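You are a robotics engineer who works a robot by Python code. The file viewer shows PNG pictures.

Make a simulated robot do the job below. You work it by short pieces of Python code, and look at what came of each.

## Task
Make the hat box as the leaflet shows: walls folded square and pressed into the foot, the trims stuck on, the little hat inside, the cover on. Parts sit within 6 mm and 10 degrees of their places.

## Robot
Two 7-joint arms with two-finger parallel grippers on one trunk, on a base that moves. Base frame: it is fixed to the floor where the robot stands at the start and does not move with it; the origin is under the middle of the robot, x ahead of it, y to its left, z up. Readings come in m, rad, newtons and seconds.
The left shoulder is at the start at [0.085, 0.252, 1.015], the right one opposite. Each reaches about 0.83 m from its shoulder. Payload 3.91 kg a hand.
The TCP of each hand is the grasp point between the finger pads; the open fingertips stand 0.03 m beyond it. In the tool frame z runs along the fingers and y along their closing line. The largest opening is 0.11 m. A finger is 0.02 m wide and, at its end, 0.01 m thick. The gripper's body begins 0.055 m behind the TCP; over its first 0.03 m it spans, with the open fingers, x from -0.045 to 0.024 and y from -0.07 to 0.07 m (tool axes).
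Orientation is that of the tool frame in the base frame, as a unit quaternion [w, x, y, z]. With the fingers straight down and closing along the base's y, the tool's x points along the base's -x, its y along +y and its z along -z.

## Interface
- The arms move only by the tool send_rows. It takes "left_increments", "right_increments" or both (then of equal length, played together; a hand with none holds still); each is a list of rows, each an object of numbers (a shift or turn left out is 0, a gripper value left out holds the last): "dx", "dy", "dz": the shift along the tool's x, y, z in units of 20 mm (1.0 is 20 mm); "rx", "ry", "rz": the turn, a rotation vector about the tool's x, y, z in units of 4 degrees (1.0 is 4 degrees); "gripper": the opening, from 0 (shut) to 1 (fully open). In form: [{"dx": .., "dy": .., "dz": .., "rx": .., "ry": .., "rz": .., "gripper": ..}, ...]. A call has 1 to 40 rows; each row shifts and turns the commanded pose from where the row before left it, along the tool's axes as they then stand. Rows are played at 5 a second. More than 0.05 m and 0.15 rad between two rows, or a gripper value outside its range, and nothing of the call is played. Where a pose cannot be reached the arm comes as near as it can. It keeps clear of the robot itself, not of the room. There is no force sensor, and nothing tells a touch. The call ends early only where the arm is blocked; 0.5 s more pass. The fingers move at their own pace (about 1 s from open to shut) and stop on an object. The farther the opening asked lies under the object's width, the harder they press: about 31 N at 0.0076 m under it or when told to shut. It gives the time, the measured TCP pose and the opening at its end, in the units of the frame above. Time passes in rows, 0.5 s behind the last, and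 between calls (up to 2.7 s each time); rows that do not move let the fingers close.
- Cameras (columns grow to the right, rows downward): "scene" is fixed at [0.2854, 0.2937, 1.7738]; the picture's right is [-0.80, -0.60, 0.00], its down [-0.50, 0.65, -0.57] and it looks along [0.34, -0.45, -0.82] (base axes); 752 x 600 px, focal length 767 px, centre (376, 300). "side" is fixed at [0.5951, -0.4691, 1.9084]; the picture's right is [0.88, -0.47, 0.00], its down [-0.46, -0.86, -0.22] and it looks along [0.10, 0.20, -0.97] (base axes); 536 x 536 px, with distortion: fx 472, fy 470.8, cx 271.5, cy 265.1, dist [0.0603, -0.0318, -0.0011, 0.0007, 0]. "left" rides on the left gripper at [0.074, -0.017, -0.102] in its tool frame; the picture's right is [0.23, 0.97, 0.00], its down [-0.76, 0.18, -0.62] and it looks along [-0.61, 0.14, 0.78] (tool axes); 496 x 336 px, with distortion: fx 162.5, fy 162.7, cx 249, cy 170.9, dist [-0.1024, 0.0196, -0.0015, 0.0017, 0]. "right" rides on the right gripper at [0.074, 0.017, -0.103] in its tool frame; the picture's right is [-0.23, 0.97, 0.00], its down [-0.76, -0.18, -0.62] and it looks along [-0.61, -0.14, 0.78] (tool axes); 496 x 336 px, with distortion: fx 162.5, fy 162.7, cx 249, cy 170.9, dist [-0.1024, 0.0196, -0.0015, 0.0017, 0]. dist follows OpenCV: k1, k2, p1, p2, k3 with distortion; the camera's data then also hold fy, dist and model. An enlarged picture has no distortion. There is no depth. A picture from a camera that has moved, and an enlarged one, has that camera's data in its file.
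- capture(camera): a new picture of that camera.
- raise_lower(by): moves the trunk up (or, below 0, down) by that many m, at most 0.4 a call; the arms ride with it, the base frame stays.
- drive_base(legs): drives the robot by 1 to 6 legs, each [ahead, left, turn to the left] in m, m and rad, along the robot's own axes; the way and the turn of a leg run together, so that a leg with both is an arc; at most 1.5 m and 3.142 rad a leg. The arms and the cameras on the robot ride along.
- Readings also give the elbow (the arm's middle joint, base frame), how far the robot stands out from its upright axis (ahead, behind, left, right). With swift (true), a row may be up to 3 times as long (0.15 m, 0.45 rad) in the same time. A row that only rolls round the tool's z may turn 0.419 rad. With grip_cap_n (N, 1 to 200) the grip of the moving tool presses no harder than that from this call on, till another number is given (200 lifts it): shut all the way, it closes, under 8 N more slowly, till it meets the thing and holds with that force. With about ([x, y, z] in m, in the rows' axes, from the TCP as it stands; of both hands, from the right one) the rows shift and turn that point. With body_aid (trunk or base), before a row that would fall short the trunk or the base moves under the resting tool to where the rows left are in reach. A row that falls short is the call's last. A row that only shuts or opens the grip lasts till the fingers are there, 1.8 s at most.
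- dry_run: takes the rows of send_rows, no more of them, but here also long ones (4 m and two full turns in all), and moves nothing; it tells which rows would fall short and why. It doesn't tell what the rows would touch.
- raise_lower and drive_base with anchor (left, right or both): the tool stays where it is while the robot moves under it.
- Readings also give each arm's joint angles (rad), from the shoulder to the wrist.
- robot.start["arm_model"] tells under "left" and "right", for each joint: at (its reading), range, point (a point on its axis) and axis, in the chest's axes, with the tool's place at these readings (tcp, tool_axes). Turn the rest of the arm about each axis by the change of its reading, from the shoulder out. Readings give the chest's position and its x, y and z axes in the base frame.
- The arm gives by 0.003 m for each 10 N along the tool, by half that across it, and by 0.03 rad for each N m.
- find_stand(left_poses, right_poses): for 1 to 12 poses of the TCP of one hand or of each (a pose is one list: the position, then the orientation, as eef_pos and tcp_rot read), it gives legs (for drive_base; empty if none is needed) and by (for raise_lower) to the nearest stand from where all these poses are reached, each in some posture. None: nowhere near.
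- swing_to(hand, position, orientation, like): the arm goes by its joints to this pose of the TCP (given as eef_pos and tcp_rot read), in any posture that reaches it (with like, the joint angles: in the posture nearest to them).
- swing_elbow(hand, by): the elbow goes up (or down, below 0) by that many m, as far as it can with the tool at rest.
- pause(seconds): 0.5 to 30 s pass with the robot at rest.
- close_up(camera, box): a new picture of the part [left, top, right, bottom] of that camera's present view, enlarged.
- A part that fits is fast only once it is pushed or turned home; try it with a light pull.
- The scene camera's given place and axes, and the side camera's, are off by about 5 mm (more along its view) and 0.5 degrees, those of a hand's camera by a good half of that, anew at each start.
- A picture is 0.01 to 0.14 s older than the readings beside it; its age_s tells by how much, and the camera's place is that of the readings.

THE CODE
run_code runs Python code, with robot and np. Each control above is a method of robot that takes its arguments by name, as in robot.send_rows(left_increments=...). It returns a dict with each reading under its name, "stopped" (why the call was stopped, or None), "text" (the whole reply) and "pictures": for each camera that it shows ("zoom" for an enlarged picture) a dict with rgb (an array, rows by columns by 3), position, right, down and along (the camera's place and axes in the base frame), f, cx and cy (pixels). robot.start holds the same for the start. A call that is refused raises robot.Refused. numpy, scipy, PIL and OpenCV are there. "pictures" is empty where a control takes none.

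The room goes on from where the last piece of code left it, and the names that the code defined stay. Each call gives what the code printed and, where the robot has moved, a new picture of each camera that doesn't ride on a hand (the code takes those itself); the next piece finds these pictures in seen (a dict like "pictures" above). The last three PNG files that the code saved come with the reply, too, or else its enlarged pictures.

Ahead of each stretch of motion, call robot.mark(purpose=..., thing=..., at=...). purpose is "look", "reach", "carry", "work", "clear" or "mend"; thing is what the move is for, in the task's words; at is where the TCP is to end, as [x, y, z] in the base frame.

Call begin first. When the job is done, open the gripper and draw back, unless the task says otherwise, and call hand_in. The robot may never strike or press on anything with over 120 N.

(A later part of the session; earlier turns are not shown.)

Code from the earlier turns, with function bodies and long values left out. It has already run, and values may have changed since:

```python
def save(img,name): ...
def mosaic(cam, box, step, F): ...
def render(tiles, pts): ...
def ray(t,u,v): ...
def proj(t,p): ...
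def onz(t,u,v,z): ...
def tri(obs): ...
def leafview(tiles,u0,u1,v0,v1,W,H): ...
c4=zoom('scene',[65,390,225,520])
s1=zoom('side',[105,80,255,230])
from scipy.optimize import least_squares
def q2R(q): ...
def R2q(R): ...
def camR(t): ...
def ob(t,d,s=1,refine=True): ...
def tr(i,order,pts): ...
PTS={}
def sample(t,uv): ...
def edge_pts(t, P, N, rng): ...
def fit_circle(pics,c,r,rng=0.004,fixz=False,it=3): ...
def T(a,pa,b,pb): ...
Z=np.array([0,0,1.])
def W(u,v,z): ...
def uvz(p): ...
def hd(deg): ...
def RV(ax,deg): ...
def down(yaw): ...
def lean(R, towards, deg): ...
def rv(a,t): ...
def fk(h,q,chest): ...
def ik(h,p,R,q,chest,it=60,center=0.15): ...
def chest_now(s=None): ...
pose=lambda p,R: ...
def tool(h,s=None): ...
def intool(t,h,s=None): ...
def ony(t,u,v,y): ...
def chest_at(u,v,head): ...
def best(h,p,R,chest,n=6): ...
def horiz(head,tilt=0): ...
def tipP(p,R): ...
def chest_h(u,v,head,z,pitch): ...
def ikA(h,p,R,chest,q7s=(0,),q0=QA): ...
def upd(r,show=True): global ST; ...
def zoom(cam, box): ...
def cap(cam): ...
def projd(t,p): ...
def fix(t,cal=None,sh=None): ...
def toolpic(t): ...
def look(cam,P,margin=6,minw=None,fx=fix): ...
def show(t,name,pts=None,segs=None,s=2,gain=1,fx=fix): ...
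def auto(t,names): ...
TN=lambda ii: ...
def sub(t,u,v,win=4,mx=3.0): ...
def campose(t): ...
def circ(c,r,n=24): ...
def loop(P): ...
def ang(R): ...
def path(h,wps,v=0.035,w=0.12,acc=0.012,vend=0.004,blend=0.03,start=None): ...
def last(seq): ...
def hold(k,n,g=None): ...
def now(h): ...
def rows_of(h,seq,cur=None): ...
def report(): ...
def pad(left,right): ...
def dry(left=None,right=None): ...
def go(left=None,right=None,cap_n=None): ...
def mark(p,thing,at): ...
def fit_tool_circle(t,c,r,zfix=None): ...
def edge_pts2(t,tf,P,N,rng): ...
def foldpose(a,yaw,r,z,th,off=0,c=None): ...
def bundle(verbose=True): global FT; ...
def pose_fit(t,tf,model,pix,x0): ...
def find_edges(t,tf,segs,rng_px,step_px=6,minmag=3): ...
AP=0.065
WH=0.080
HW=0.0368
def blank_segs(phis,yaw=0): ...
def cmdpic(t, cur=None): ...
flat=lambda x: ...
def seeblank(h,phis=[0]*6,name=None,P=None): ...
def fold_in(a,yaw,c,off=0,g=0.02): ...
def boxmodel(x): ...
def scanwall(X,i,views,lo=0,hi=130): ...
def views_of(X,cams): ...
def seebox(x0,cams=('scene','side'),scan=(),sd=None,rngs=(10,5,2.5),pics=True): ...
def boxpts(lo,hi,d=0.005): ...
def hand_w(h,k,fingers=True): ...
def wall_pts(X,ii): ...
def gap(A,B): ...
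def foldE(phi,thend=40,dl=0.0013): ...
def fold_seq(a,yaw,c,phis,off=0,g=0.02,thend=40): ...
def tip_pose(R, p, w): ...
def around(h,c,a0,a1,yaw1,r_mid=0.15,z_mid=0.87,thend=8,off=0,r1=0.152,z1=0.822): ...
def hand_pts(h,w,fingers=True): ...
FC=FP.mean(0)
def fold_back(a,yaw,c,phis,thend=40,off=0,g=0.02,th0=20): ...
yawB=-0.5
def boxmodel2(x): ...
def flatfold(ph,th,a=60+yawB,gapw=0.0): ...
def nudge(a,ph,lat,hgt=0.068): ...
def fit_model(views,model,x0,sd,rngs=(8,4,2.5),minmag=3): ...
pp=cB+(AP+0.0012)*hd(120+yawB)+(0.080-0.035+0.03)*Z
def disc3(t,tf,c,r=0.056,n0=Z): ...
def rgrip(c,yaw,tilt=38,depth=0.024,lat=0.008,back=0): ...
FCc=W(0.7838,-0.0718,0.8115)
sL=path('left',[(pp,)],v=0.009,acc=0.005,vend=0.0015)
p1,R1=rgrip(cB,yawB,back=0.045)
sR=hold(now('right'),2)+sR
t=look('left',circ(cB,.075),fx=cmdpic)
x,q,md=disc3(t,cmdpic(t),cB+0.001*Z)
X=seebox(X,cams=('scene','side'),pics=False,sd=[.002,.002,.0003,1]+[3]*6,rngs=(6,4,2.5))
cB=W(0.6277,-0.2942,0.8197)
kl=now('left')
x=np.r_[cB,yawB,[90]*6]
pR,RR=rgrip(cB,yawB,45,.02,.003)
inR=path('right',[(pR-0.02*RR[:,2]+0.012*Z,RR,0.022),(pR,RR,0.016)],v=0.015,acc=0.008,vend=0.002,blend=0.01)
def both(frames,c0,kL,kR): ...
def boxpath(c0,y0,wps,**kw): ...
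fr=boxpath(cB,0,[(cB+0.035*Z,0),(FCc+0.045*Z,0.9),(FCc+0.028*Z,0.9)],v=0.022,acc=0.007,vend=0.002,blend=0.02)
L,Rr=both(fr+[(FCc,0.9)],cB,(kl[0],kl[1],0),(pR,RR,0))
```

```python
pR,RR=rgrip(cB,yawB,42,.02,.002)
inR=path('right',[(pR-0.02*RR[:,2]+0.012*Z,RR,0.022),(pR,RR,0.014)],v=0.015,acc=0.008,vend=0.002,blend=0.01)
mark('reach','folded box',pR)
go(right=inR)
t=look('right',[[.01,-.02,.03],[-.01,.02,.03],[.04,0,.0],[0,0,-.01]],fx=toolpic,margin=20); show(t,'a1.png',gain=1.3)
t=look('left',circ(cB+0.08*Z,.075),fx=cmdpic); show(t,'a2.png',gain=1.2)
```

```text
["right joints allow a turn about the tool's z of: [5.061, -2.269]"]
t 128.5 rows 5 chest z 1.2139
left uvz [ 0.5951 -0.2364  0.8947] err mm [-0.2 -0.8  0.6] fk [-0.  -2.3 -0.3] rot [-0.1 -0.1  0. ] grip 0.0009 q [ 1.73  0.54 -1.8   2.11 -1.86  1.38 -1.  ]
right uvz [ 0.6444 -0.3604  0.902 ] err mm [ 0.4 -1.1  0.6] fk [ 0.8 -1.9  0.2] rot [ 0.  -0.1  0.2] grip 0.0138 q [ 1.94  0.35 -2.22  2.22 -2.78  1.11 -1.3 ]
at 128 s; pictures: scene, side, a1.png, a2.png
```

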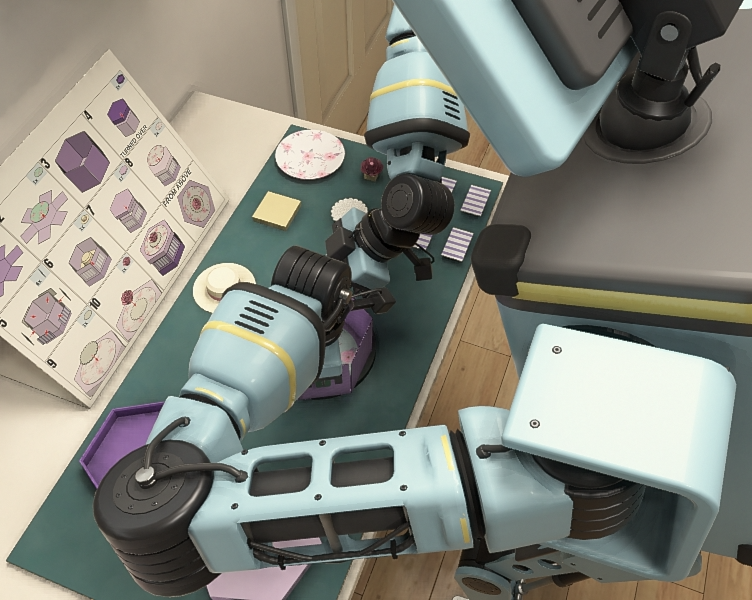

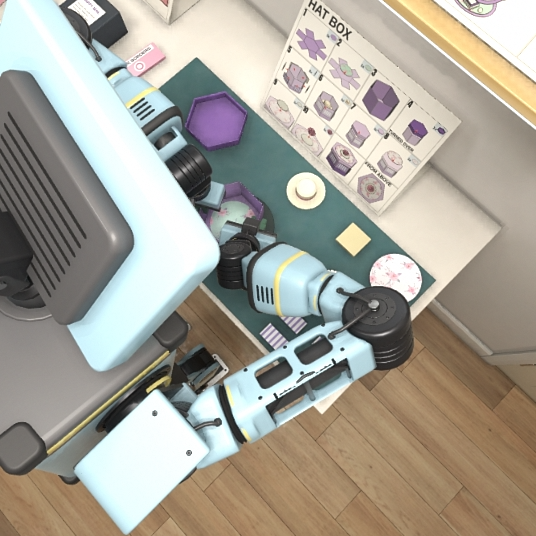

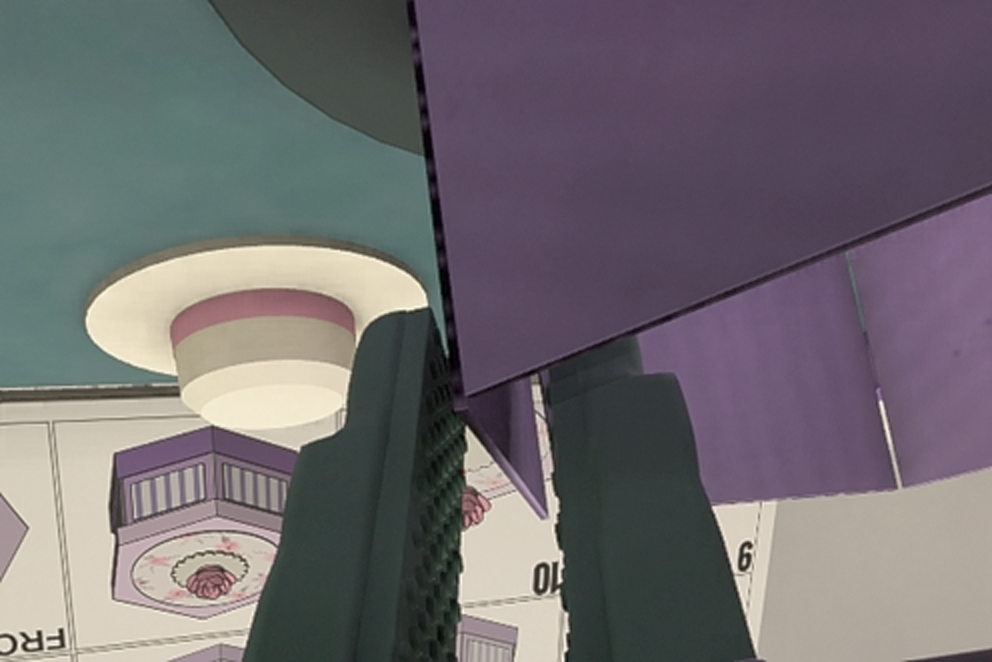

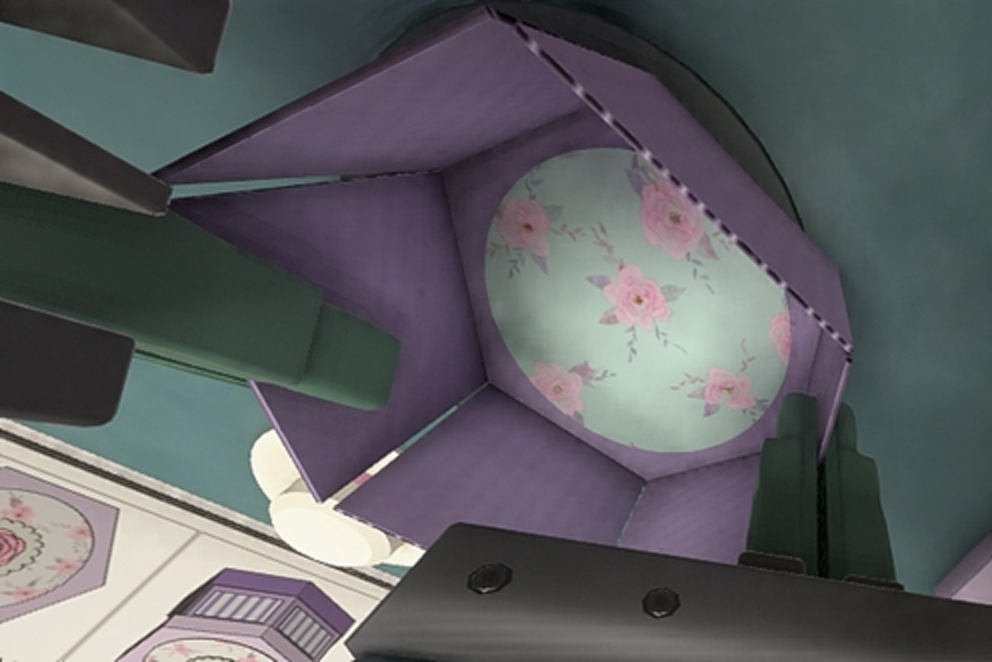

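```python
go(right=hold(now('right'),3,0.0),cap_n=25)
kL0,kR0,c0=now('left'),now('right'),cB.copy()
cH=FCc+0.031*Z
fr=boxpath(cB,0,[(cB+0.036*Z,0),(FCc+0.048*Z,0.9),(cH,0.9)],v=0.022,acc=0.007,vend=0.002,blend=0.018)
L,Rr=both(fr,c0,kL0,kR0)
mark('carry','folded box',L[-1][0])
go(left=L,right=Rr)
t=look('left',circ(cH,.085),fx=cmdpic); x,q,md=disc3(t,cmdpic(t),cH+0.001*Z); print(uvz(x[:3]),uvz(cH),np.degrees(x[3:]),q)
FP=np.array([PTS[f'f{i}'] for i in range(6)]); fs=loop(np.vstack([FP,FP[:1]]))
show(t,'a1.png',segs=fs,fx=cmdpic,gain=1.2); tl_=t
t=look('right',np.vstack([FP[1:4],FP[1:4]+0.03*Z]),fx=cmdpic,margin=10); show(t,'a2.png',segs=fs,fx=cmdpic,gain=1.2); tr2=t
t=look('scene',circ(FC,.09)); show(t,'a3.png',segs=fs,s=1.3); ts=t
```

```text
["right joints allow a turn about the tool's z of: [5.061, -2.269]"]
t 129.4 rows 3 chest z 1.2139
left uvz [ 0.5951 -0.2364  0.8947] err mm [-0.1 -0.8  0.5] fk [ 0.3 -2.6 -0.3] rot [-0.2 -0.1  0. ] grip 0.0009 q [ 1.73  0.54 -1.8   2.11 -1.86  1.38 -1.  ]
right uvz [ 0.6444 -0.3604  0.902 ] err mm [ 0.2 -0.7  0.6] fk [ 0.8 -1.8  0.1] rot [ 0.1 -0.1  0.3] grip 0.0009 q [ 1.94  0.35 -2.22  2.22 -2.78  1.1  -1.3 ]
["left joints allow a turn about the tool's z of: [1.047, -4.887]", "right joints allow a turn about the tool's z of: [5.411, -0.524]"]
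t 133.7 rows 19 chest z 1.2154
left uvz [ 0.7503 -0.0145  0.9175] err mm [ 0.3 -1.  -1. ] fk [-0.4 -0.1 -0.8] rot [-0.1 -0.2 -0.2] grip 0.0009 q [ 1.79  0.92 -1.73  1.64 -1.66  1.33 -1.87]
right uvz [ 0.8015 -0.1377  0.9248] err mm [-0.8  0.5  0.3] fk [-0.9  0.5  1. ] rot [ 0.3 -0.  -0.1] grip 0.0008 q [ 1.85 -0.26 -2.02  1.1  -2.17  0.76 -1.86]
[ 0.7836 -0.0721  0.8434] [ 0.7838 -0.0718  0.8425] [0.1543 0.1212] n=92 inl=0.97 med=0.12
at 134 s; pictures: scene, side, a1.png, a2.png, a3.png
```

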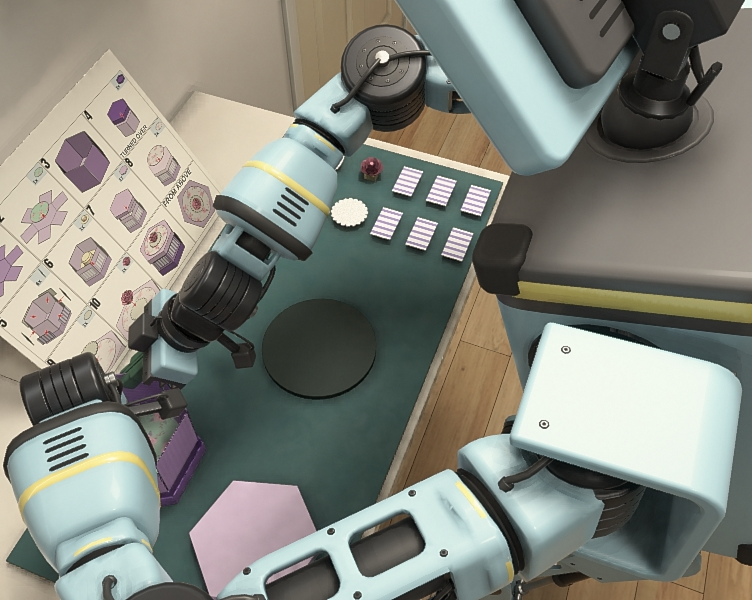

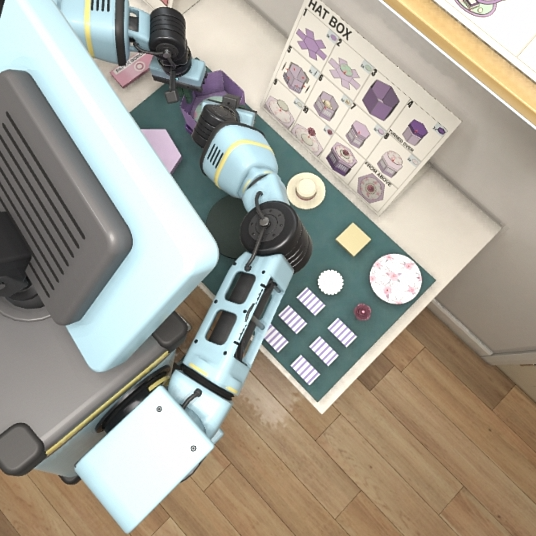

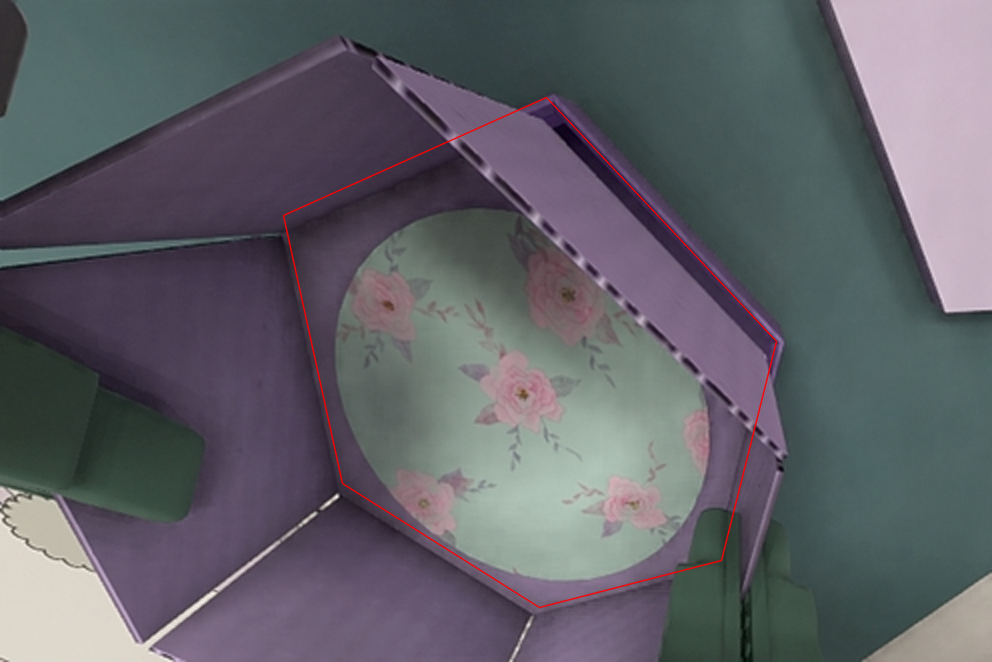

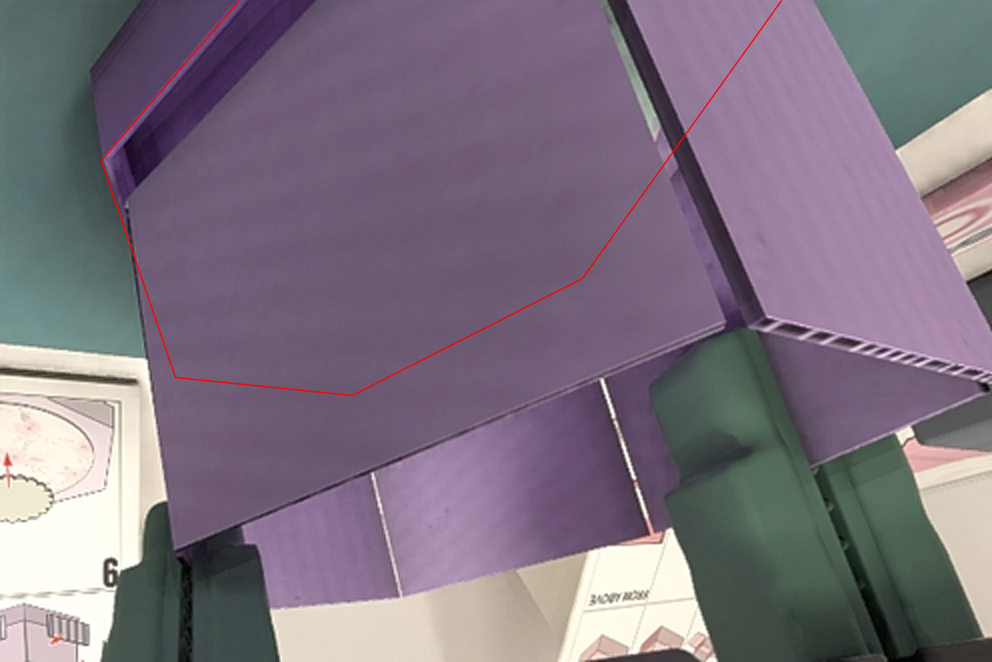

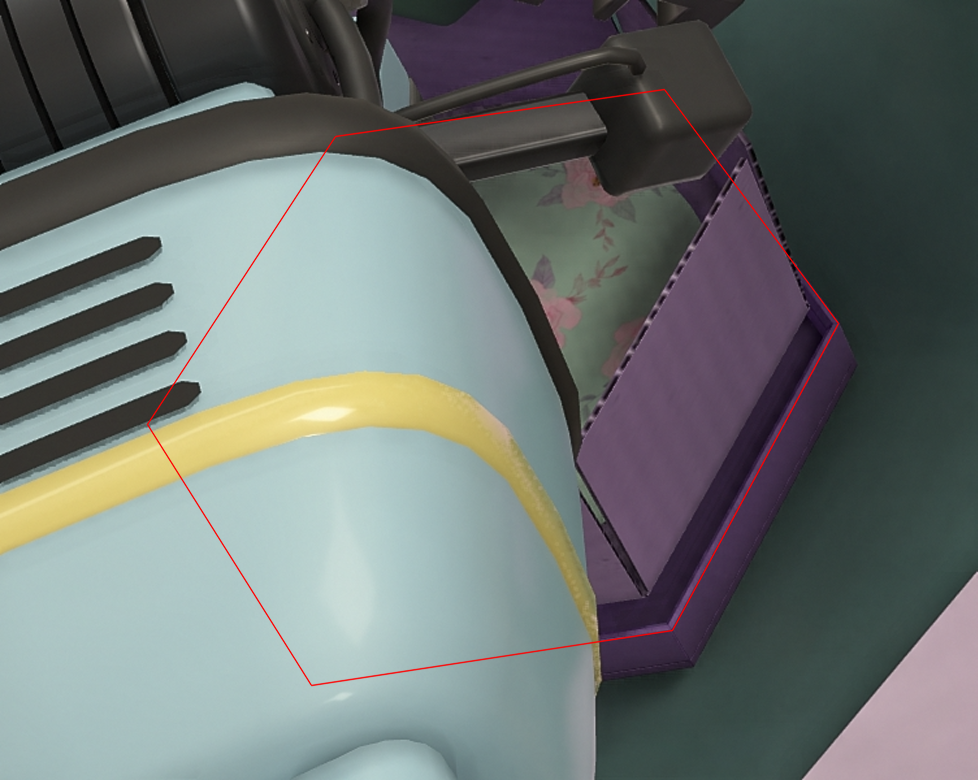

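```python
def px(u,v,s): return ((u+.5)/s-.5,(v+.5)/s-.5)
za=look('left',[FP[2],cH+.075*hd(210)],fx=cmdpic,minw=50); zb=look('left',[FP[3],cH+.075*hd(150)],fx=cmdpic,minw=50)
zc_=look('scene',[FP[2],FP[3],cH+.075*hd(210),cH+.075*hd(150)],minw=60)
OB=[cH+(AP+.0015)*hd(180.3)+s*HW*hd(270.3) for s in (1,-1)]
P={'f2':FP[2],'f3':FP[3],'b0':OB[0],'b1':OB[1]}
show(za,'a1.png',P,fx=cmdpic,gain=1.6); show(zb,'a2.png',P,fx=cmdpic,gain=1.6); show(zc_,'a3.png',P,gain=1.6,s=1.5)
```

```text
at 134 s; pictures: a1.png, a2.png, a3.png
```

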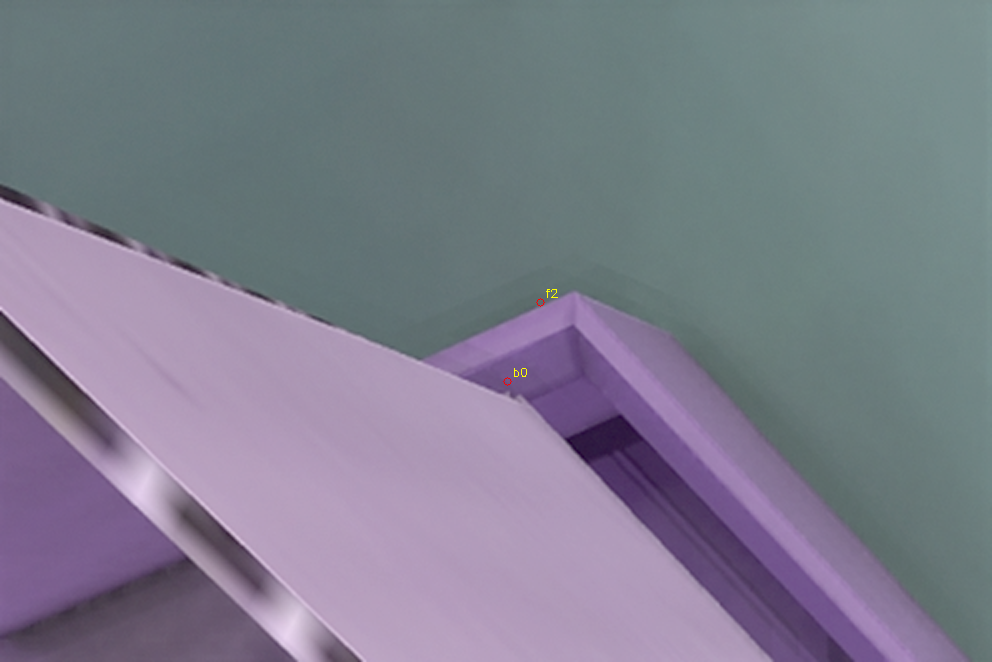

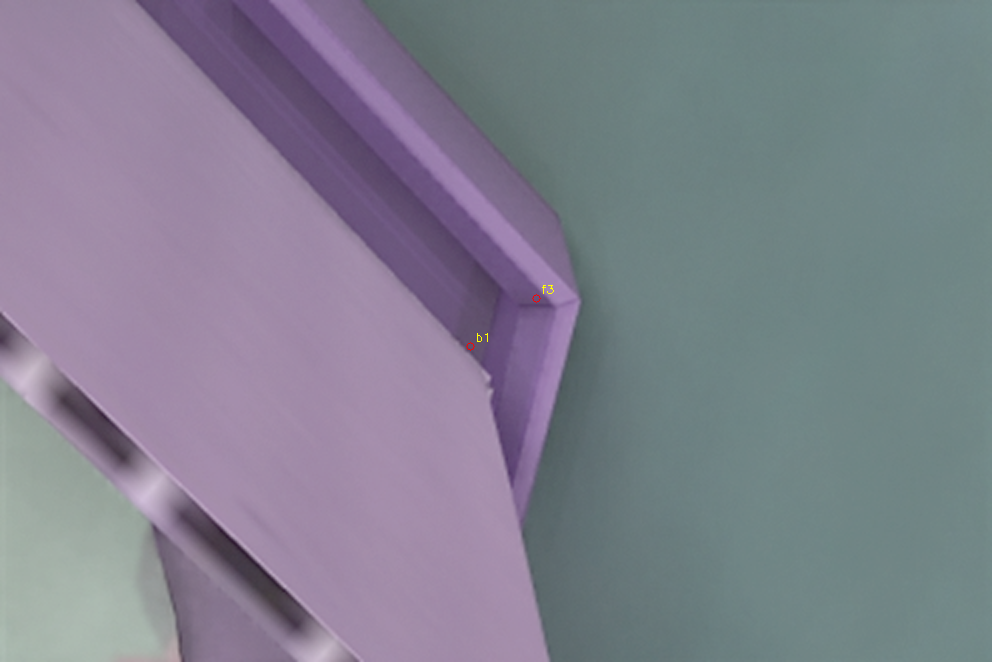

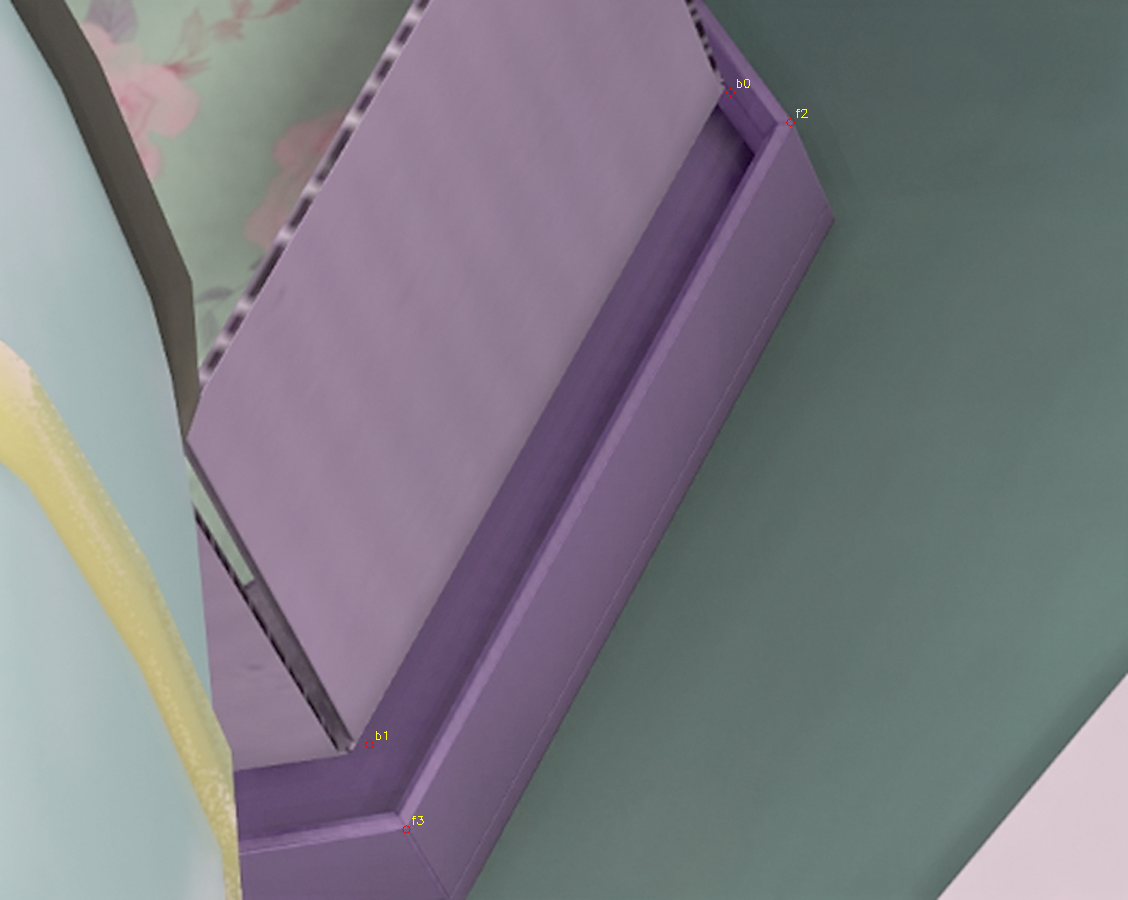

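```python
def tri2(a,pa,sa,b,pb,sb):
    p,r=tri([(cmdpic(a),*px(*pa,sa)),(fix(b),*px(*pb,sb))]); return p,r
R_={}
for nm,a,pa,pb in (('f2',za,(576,292),(791,121)),('f3',zb,(579,301),(406,827)),('b0',za,(515,397),(724,90)),('b1',zb,(489,378),(353,747))):
    p,r=tri2(a,pa,2,zc_,pb,1.5); z=0.8310 if nm[0]=='f' else 0.8420
    R_[nm]=(uvz(onz(cmdpic(a),*px(*pa,2),z)),uvz(onz(fix(zc_),*px(*pb,1.5),z-0.0006)))
    print(nm,uvz(p),np.round(r[0]*2000,1),R_[nm])
for i in (0,1):
    f=(R_['f2'][i]+R_['f3'][i])/2; b=(R_['b0'][i]+R_['b1'][i])/2; df=R_['f3'][i]-R_['f2'][i]; db=R_['b1'][i]-R_['b0'][i]
    print('box-foot',(b-f)[:2]-[0.0694-0.0665,0],'yaw foot,box',-np.degrees(np.arctan2(df[0],df[1])),-np.degrees(np.arctan2(db[0],db[1])),np.linalg.norm(df),np.linalg.norm(db))
```

```text
f2 [ 0.7122 -0.1097  0.8375] 0.8 (array([ 0.713 , -0.1108,  0.831 ]), array([ 0.7149, -0.1124,  0.8304]))
f3 [ 0.7122 -0.0311  0.8354] 0.3 (array([ 0.7125, -0.0304,  0.831 ]), array([ 0.7142, -0.0323,  0.8304]))
b0 [ 0.7174 -0.108   0.8446] 0.4 (array([ 0.7178, -0.1084,  0.842 ]), array([ 0.7186, -0.1093,  0.8414]))
b1 [ 0.7172 -0.0339  0.8452] 0.2 (array([ 0.7176, -0.0333,  0.842 ]), array([ 0.7188, -0.0348,  0.8414]))
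box-foot [ 0.0021 -0.0003] yaw foot,box 0.36162804093144657 0.17140049152126707 0.08045106950678295 0.07511267798428752
box-foot [0.0013 0.0003] yaw foot,box 0.4736145807222073 -0.1799247153623836 0.08011897192370743 0.07450851464535259
at 134 s; pictures: none, as the robot has not moved
```

```python
cF=W(0.7827,-0.0718,0.0)
fr=[(cF+z*Z,1.15) for z in (0.840,0.8365,0.834,0.832,0.830,0.828,0.826,0.824)]
L,Rr=both(fr,c0,kL0,kR0)
mark('work','box, pressed into the foot',both([(cF+0.810*Z,1.15)],c0,kL0,kR0)[0][0][0])
go(left=L,right=Rr)
t=look('left',circ(cF+0.824*Z,.085),fx=cmdpic); x,q,md=disc3(t,cmdpic(t),cF+0.825*Z); print(uvz(x[:3]),np.degrees(x[3:]),q)
show(t,'a1.png',segs=fs[2:4],fx=cmdpic,gain=1.2)
t=look('scene',[FP[1],FP[2],FP[3],cH+.075*hd(210),cH+.075*hd(150)],minw=80); show(t,'a3.png',s=1.3,gain=1.5,segs=fs[2:5])
```

```text
["left joints allow a turn about the tool's z of: [1.047, -4.887]", "right joints allow a turn about the tool's z of: [5.411, -0.349]"]
t 135.8 rows 8 chest z 1.2154
left uvz [ 0.7489 -0.0146  0.899 ] err mm [ 0.1 -0.5 -1.8] fk [-0.7  0.8 -1.1] rot [-0.2 -0.1 -0.3] grip 0.0009 q [ 1.75  0.91 -1.74  1.63 -1.67  1.3  -1.87]
right uvz [ 0.8007 -0.1376  0.9063] err mm [-0.7 -0.   0.9] fk [-0.9  1.2  1.5] rot [0.4 0.2 0. ] grip 0.0008 q [ 1.82 -0.28 -2.04  1.07 -2.19  0.74 -1.86]
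[ 0.7828 -0.072   0.8253] [-0.2963 -0.2458] n=93 inl=0.96 med=0.11
at 136 s; pictures: scene, side, a1.png, a3.png
```

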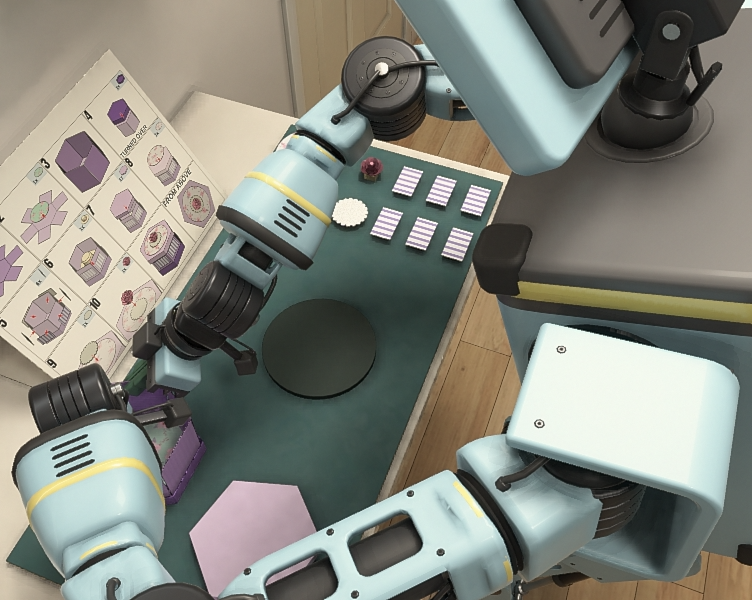

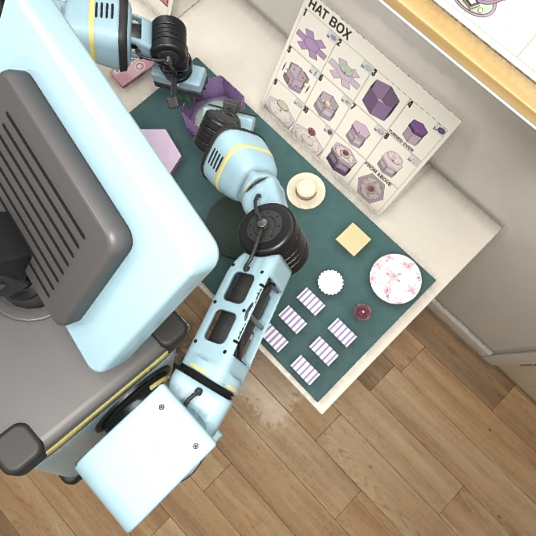

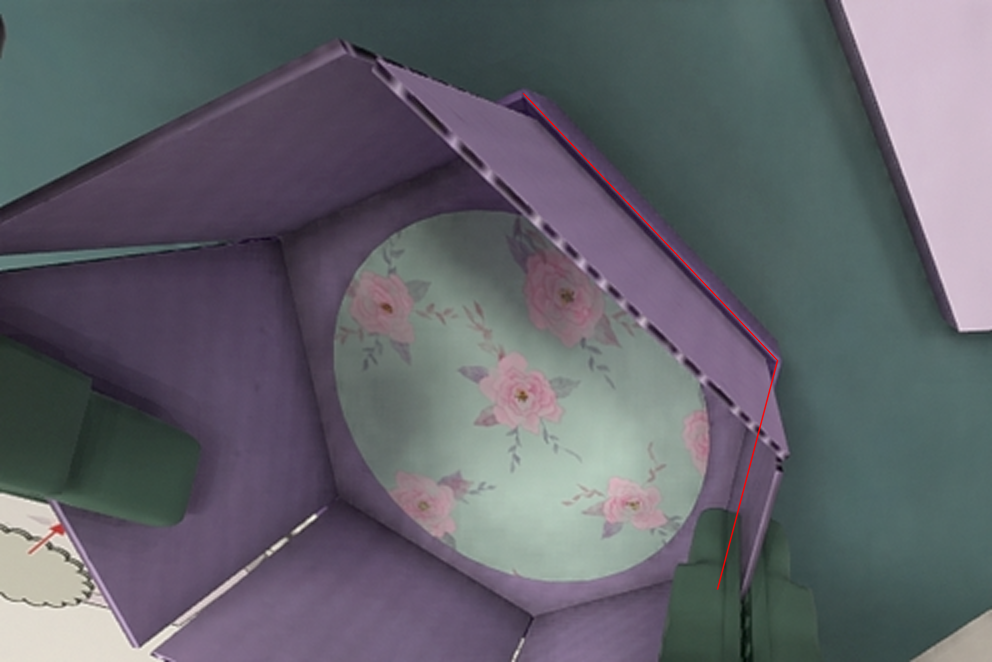

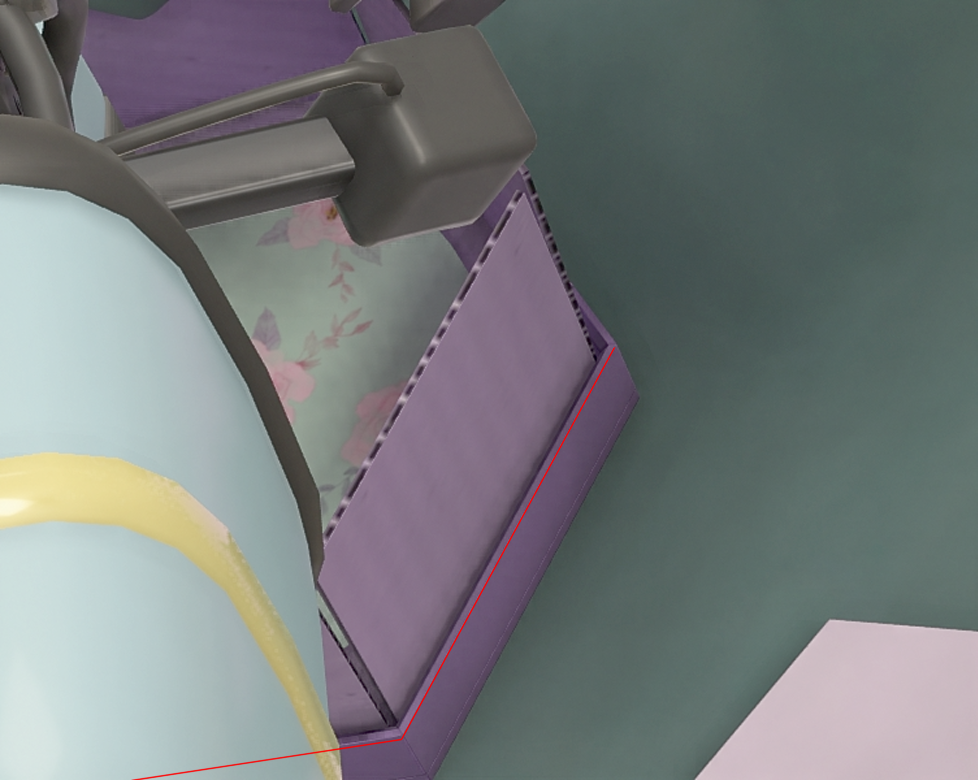

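```python
fr=[(cF+z*Z,1.15) for z in (0.821,0.818,0.8155,0.8135,0.812,0.8108,0.8098,0.8095)]
L,Rr=both(fr,c0,kL0,kR0)
go(left=L,right=Rr)
t=look('left',circ(cF+0.812*Z,.09),fx=cmdpic); x,q,md=disc3(t,cmdpic(t),cF+0.8105*Z); print(uvz(x[:3]),np.degrees(x[3:]),q)
show(t,'a1.png',gain=1.2)
t=look('scene',[FP[1],FP[2],FP[3],cH+.075*hd(210),cH+.075*hd(150)],minw=80); show(t,'a3.png',s=1.3,gain=1.5)
```

```text
["left joints allow a turn about the tool's z of: [1.047, -4.887]", "right joints allow a turn about the tool's z of: [5.411, -0.349]"]
t 137.6 rows 8 chest z 1.2148
left uvz [ 0.7489 -0.0146  0.8845] err mm [ 0.7 -0.5  3.7] fk [ 0.  -1.7  3. ] rot [-0.1 -0.1 -0.3] grip 0.0009 q [ 1.73  0.9  -1.74  1.61 -1.68  1.28 -1.87]
right uvz [ 0.8007 -0.1376  0.8918] err mm [-0.3  0.8  5. ] fk [-0.7 -0.4  3.6] rot [0.3 0.2 0.1] grip 0.0008 q [ 1.79 -0.28 -2.05  1.04 -2.2   0.72 -1.86]
[ 0.7827 -0.0719  0.8102] [0.1948 0.1111] n=88 inl=0.98 med=0.11
at 138 s; pictures: scene, side, a1.png, a3.png
```

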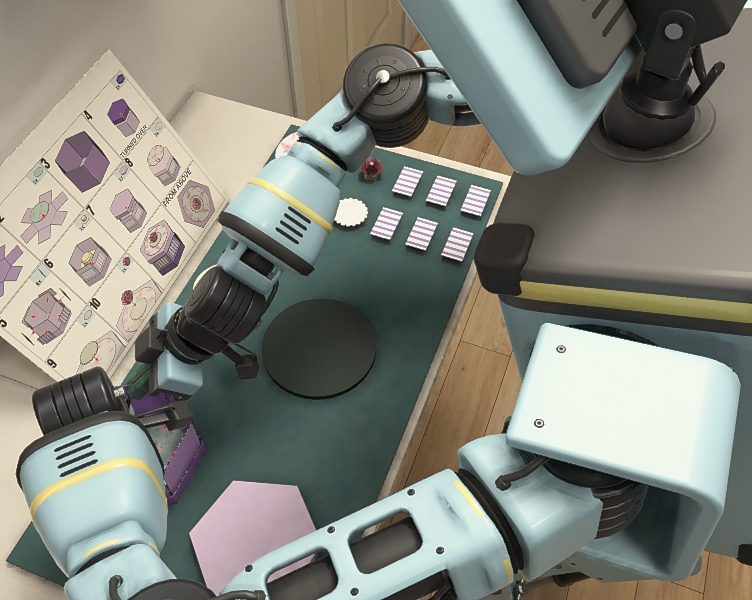

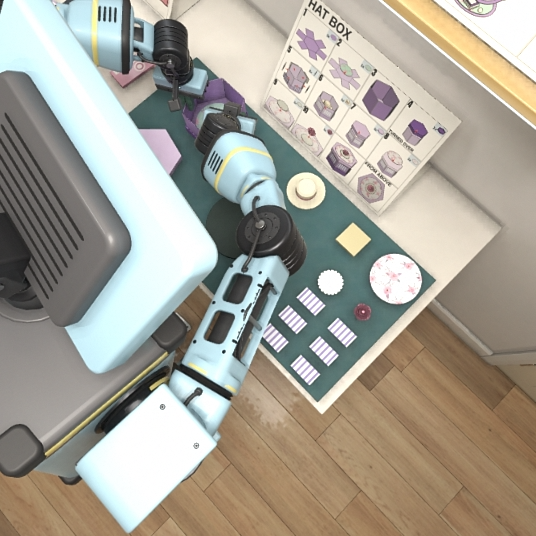

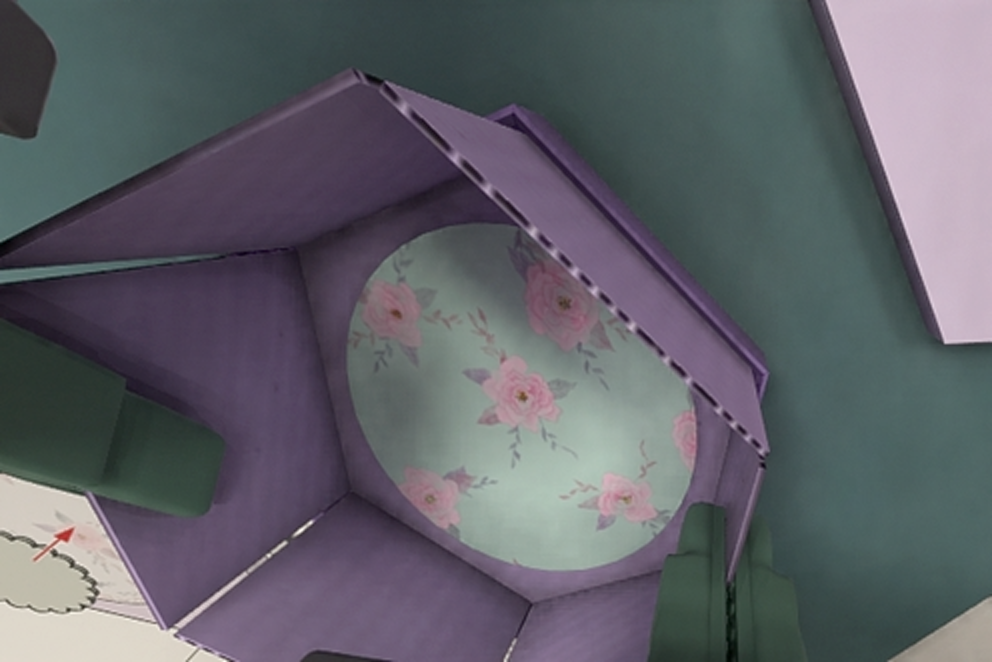

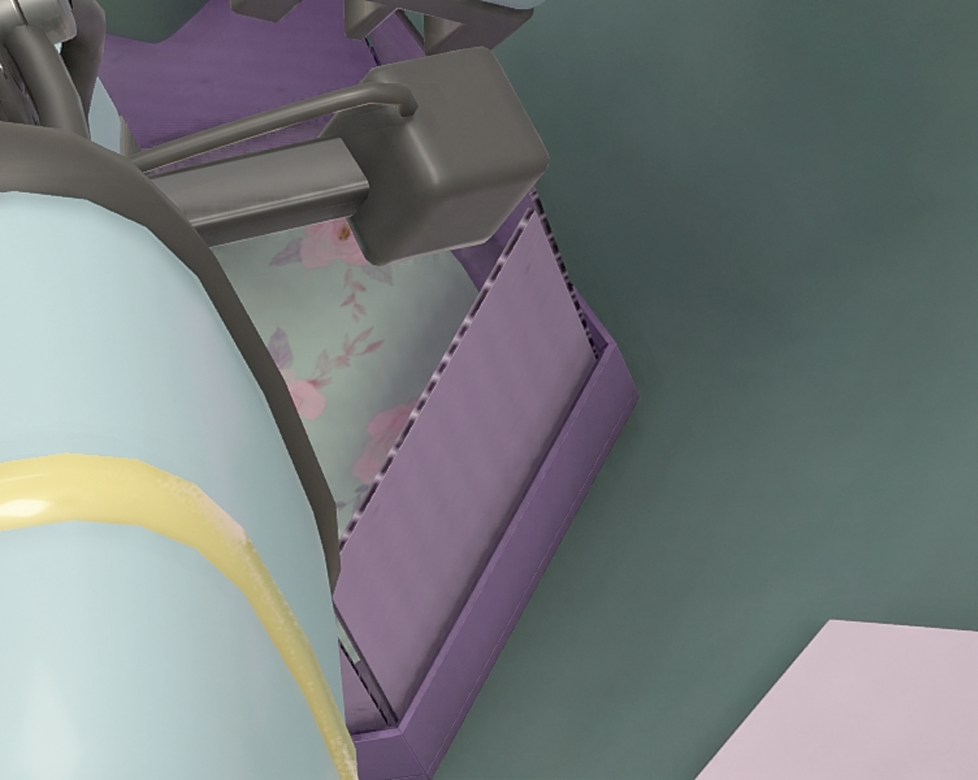

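```python
za=look('left',[FP[2]-.004*Z],fx=cmdpic,minw=45); zb=look('left',[FP[3]-.004*Z],fx=cmdpic,minw=45)
show(za,'a1.png',gain=1.6); show(zb,'a2.png',gain=1.6)
def seedisc(h,c):
    t=look(h,circ(c,.07),fx=cmdpic); x,q,md=disc3(t,cmdpic(t),c); print('disc',uvz(x[:3]),np.degrees(x[3:]),q); return x
# rim height above the mat, from the first scene picture
tf=fix(c4)
for (top,bot) in (((644,242),(660,277)),((506,496),(525,527))):
    p=onz(tf,*top,0.8304); s=least_squares(lambda z:proj(tf,p-z[0]*Z)-bot,[0.02]); print('foot height',s.x,s.fun)
```

```text
foot height [0.0246] [-0.2959  0.1323]
foot height [0.0242] [-0.0723  0.0441]
at 138 s; pictures: a1.png, a2.png
```

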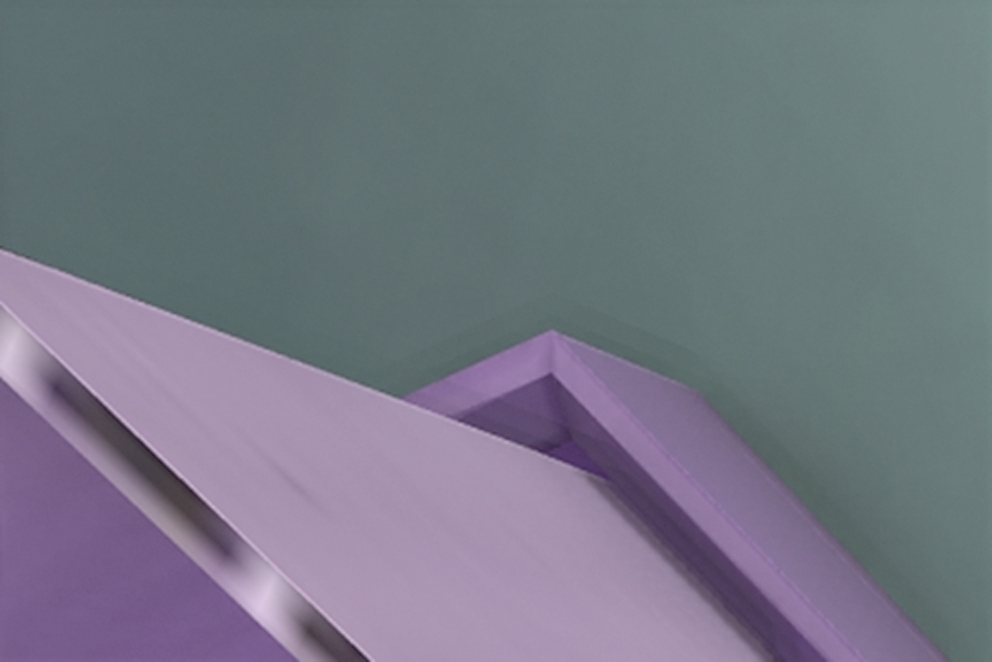

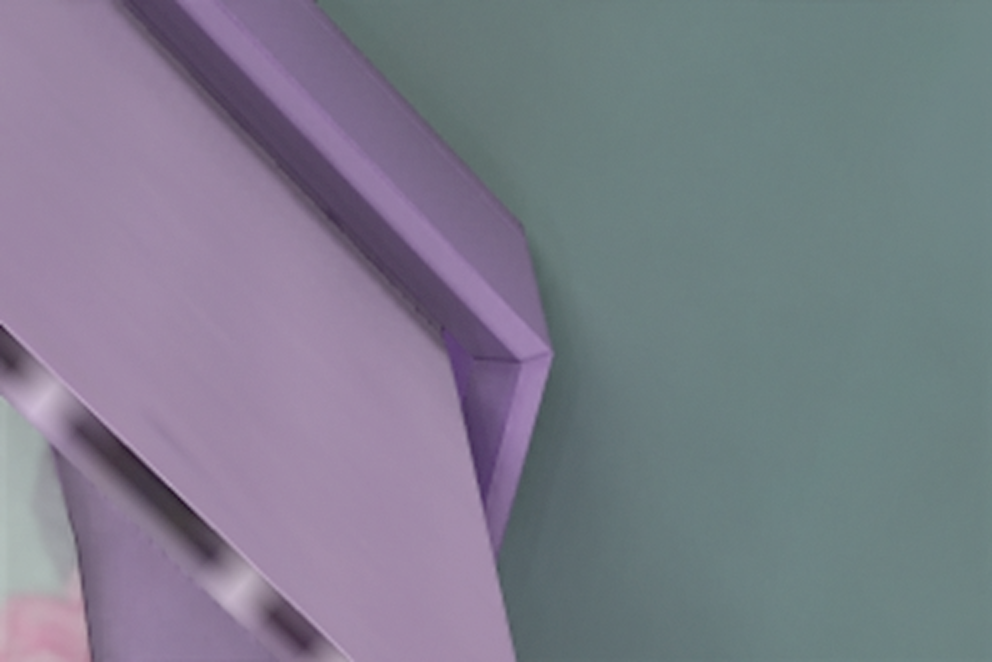

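```python
ta,tb=cmdpic(za),cmdpic(zb)
for z in (0.824,0.826,0.828,0.830,0.832):
    a_,b_=onz(ta,*px(553,331,2),z),onz(tb,*px(553,353,2),z)
    s=least_squares(lambda h:proj(ta,a_-h[0]*Z)-px(699,392,2),[0.02]); s2=least_squares(lambda h:proj(tb,b_-h[0]*Z)-px(524,226,2),[0.02])
    print(z,np.linalg.norm(a_-b_),uvz((a_+b_)/2),s.x,s2.x)
print([np.linalg.norm(FP[i]-FP[i-1]) for i in range(6)])
# inner depth of the foot
for (top,bot) in (((228,88),(249,126)),((500,49),(509,89))):
    p=onz(fix(c4),*top,0.8304); 
    s=least_squares(lambda x:proj(fix(c4),p+(FC-p)*[1,1,0]/0.080*x[1]-x[0]*Z)-bot,[0.02,0.003]); print('inner depth, inset',s.x)
```

```text
0.824 0.08192419857534998 [ 0.7133 -0.0711  0.824 ] [0.0246] [0.0244]
0.826 0.08091920740891803 [ 0.7131 -0.0711  0.826 ] [0.0243] [0.0241]
0.828 0.07991421624248606 [ 0.7128 -0.071   0.828 ] [0.024] [0.0238]
0.83 0.07890922507605412 [ 0.7125 -0.071   0.83  ] [0.0237] [0.0235]
0.832 0.07790423390962217 [ 0.7123 -0.0709  0.832 ] [0.0234] [0.0232]
[np.float64(0.07989301852853463), np.float64(0.07916449762300477), np.float64(0.08017377674793351), np.float64(0.079998427258235), np.float64(0.08026073594093427), np.float64(0.08017462107652047)]
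inner depth, inset [ 0.0621 -0.0233]
inner depth, inset [0.0199 0.0034]
at 138 s; pictures: none, as the robot has not moved
```

```python
def hexsegs(c,ap,yaw): P=np.array([c+ap/np.cos(np.pi/6)*hd(30+60*i+yaw) for i in range(7)]); return np.stack([P[:-1],P[1:]],1)
md=lambda x: hexsegs(FC*[1,1,0]+x[0]*Z,x[1],0.3)
# segment i joins the corners at 30+60i and 90+60i: its normal is 60+60i
x,q=fit_model([(c4,fix(c4),[3,4,5]),(s1,fix(s1),[0,1,5])],md,[0.8095,0.067],[.003,.002],rngs=(5,3,2),minmag=2); print(x,q,'rim',FC[2])
show(c4,'a1.png',segs=list(md(x)[[4,5]]),s=1.5,gain=1.4); show(s1,'a2.png',segs=list(md(x)[[0,5]]),s=2.4,gain=1.2)
```

```text
[0.807  0.0684] n=166 inl=0.78 med=0.24 rim 0.8304351148403896
at 138 s; pictures: a1.png, a2.png
```

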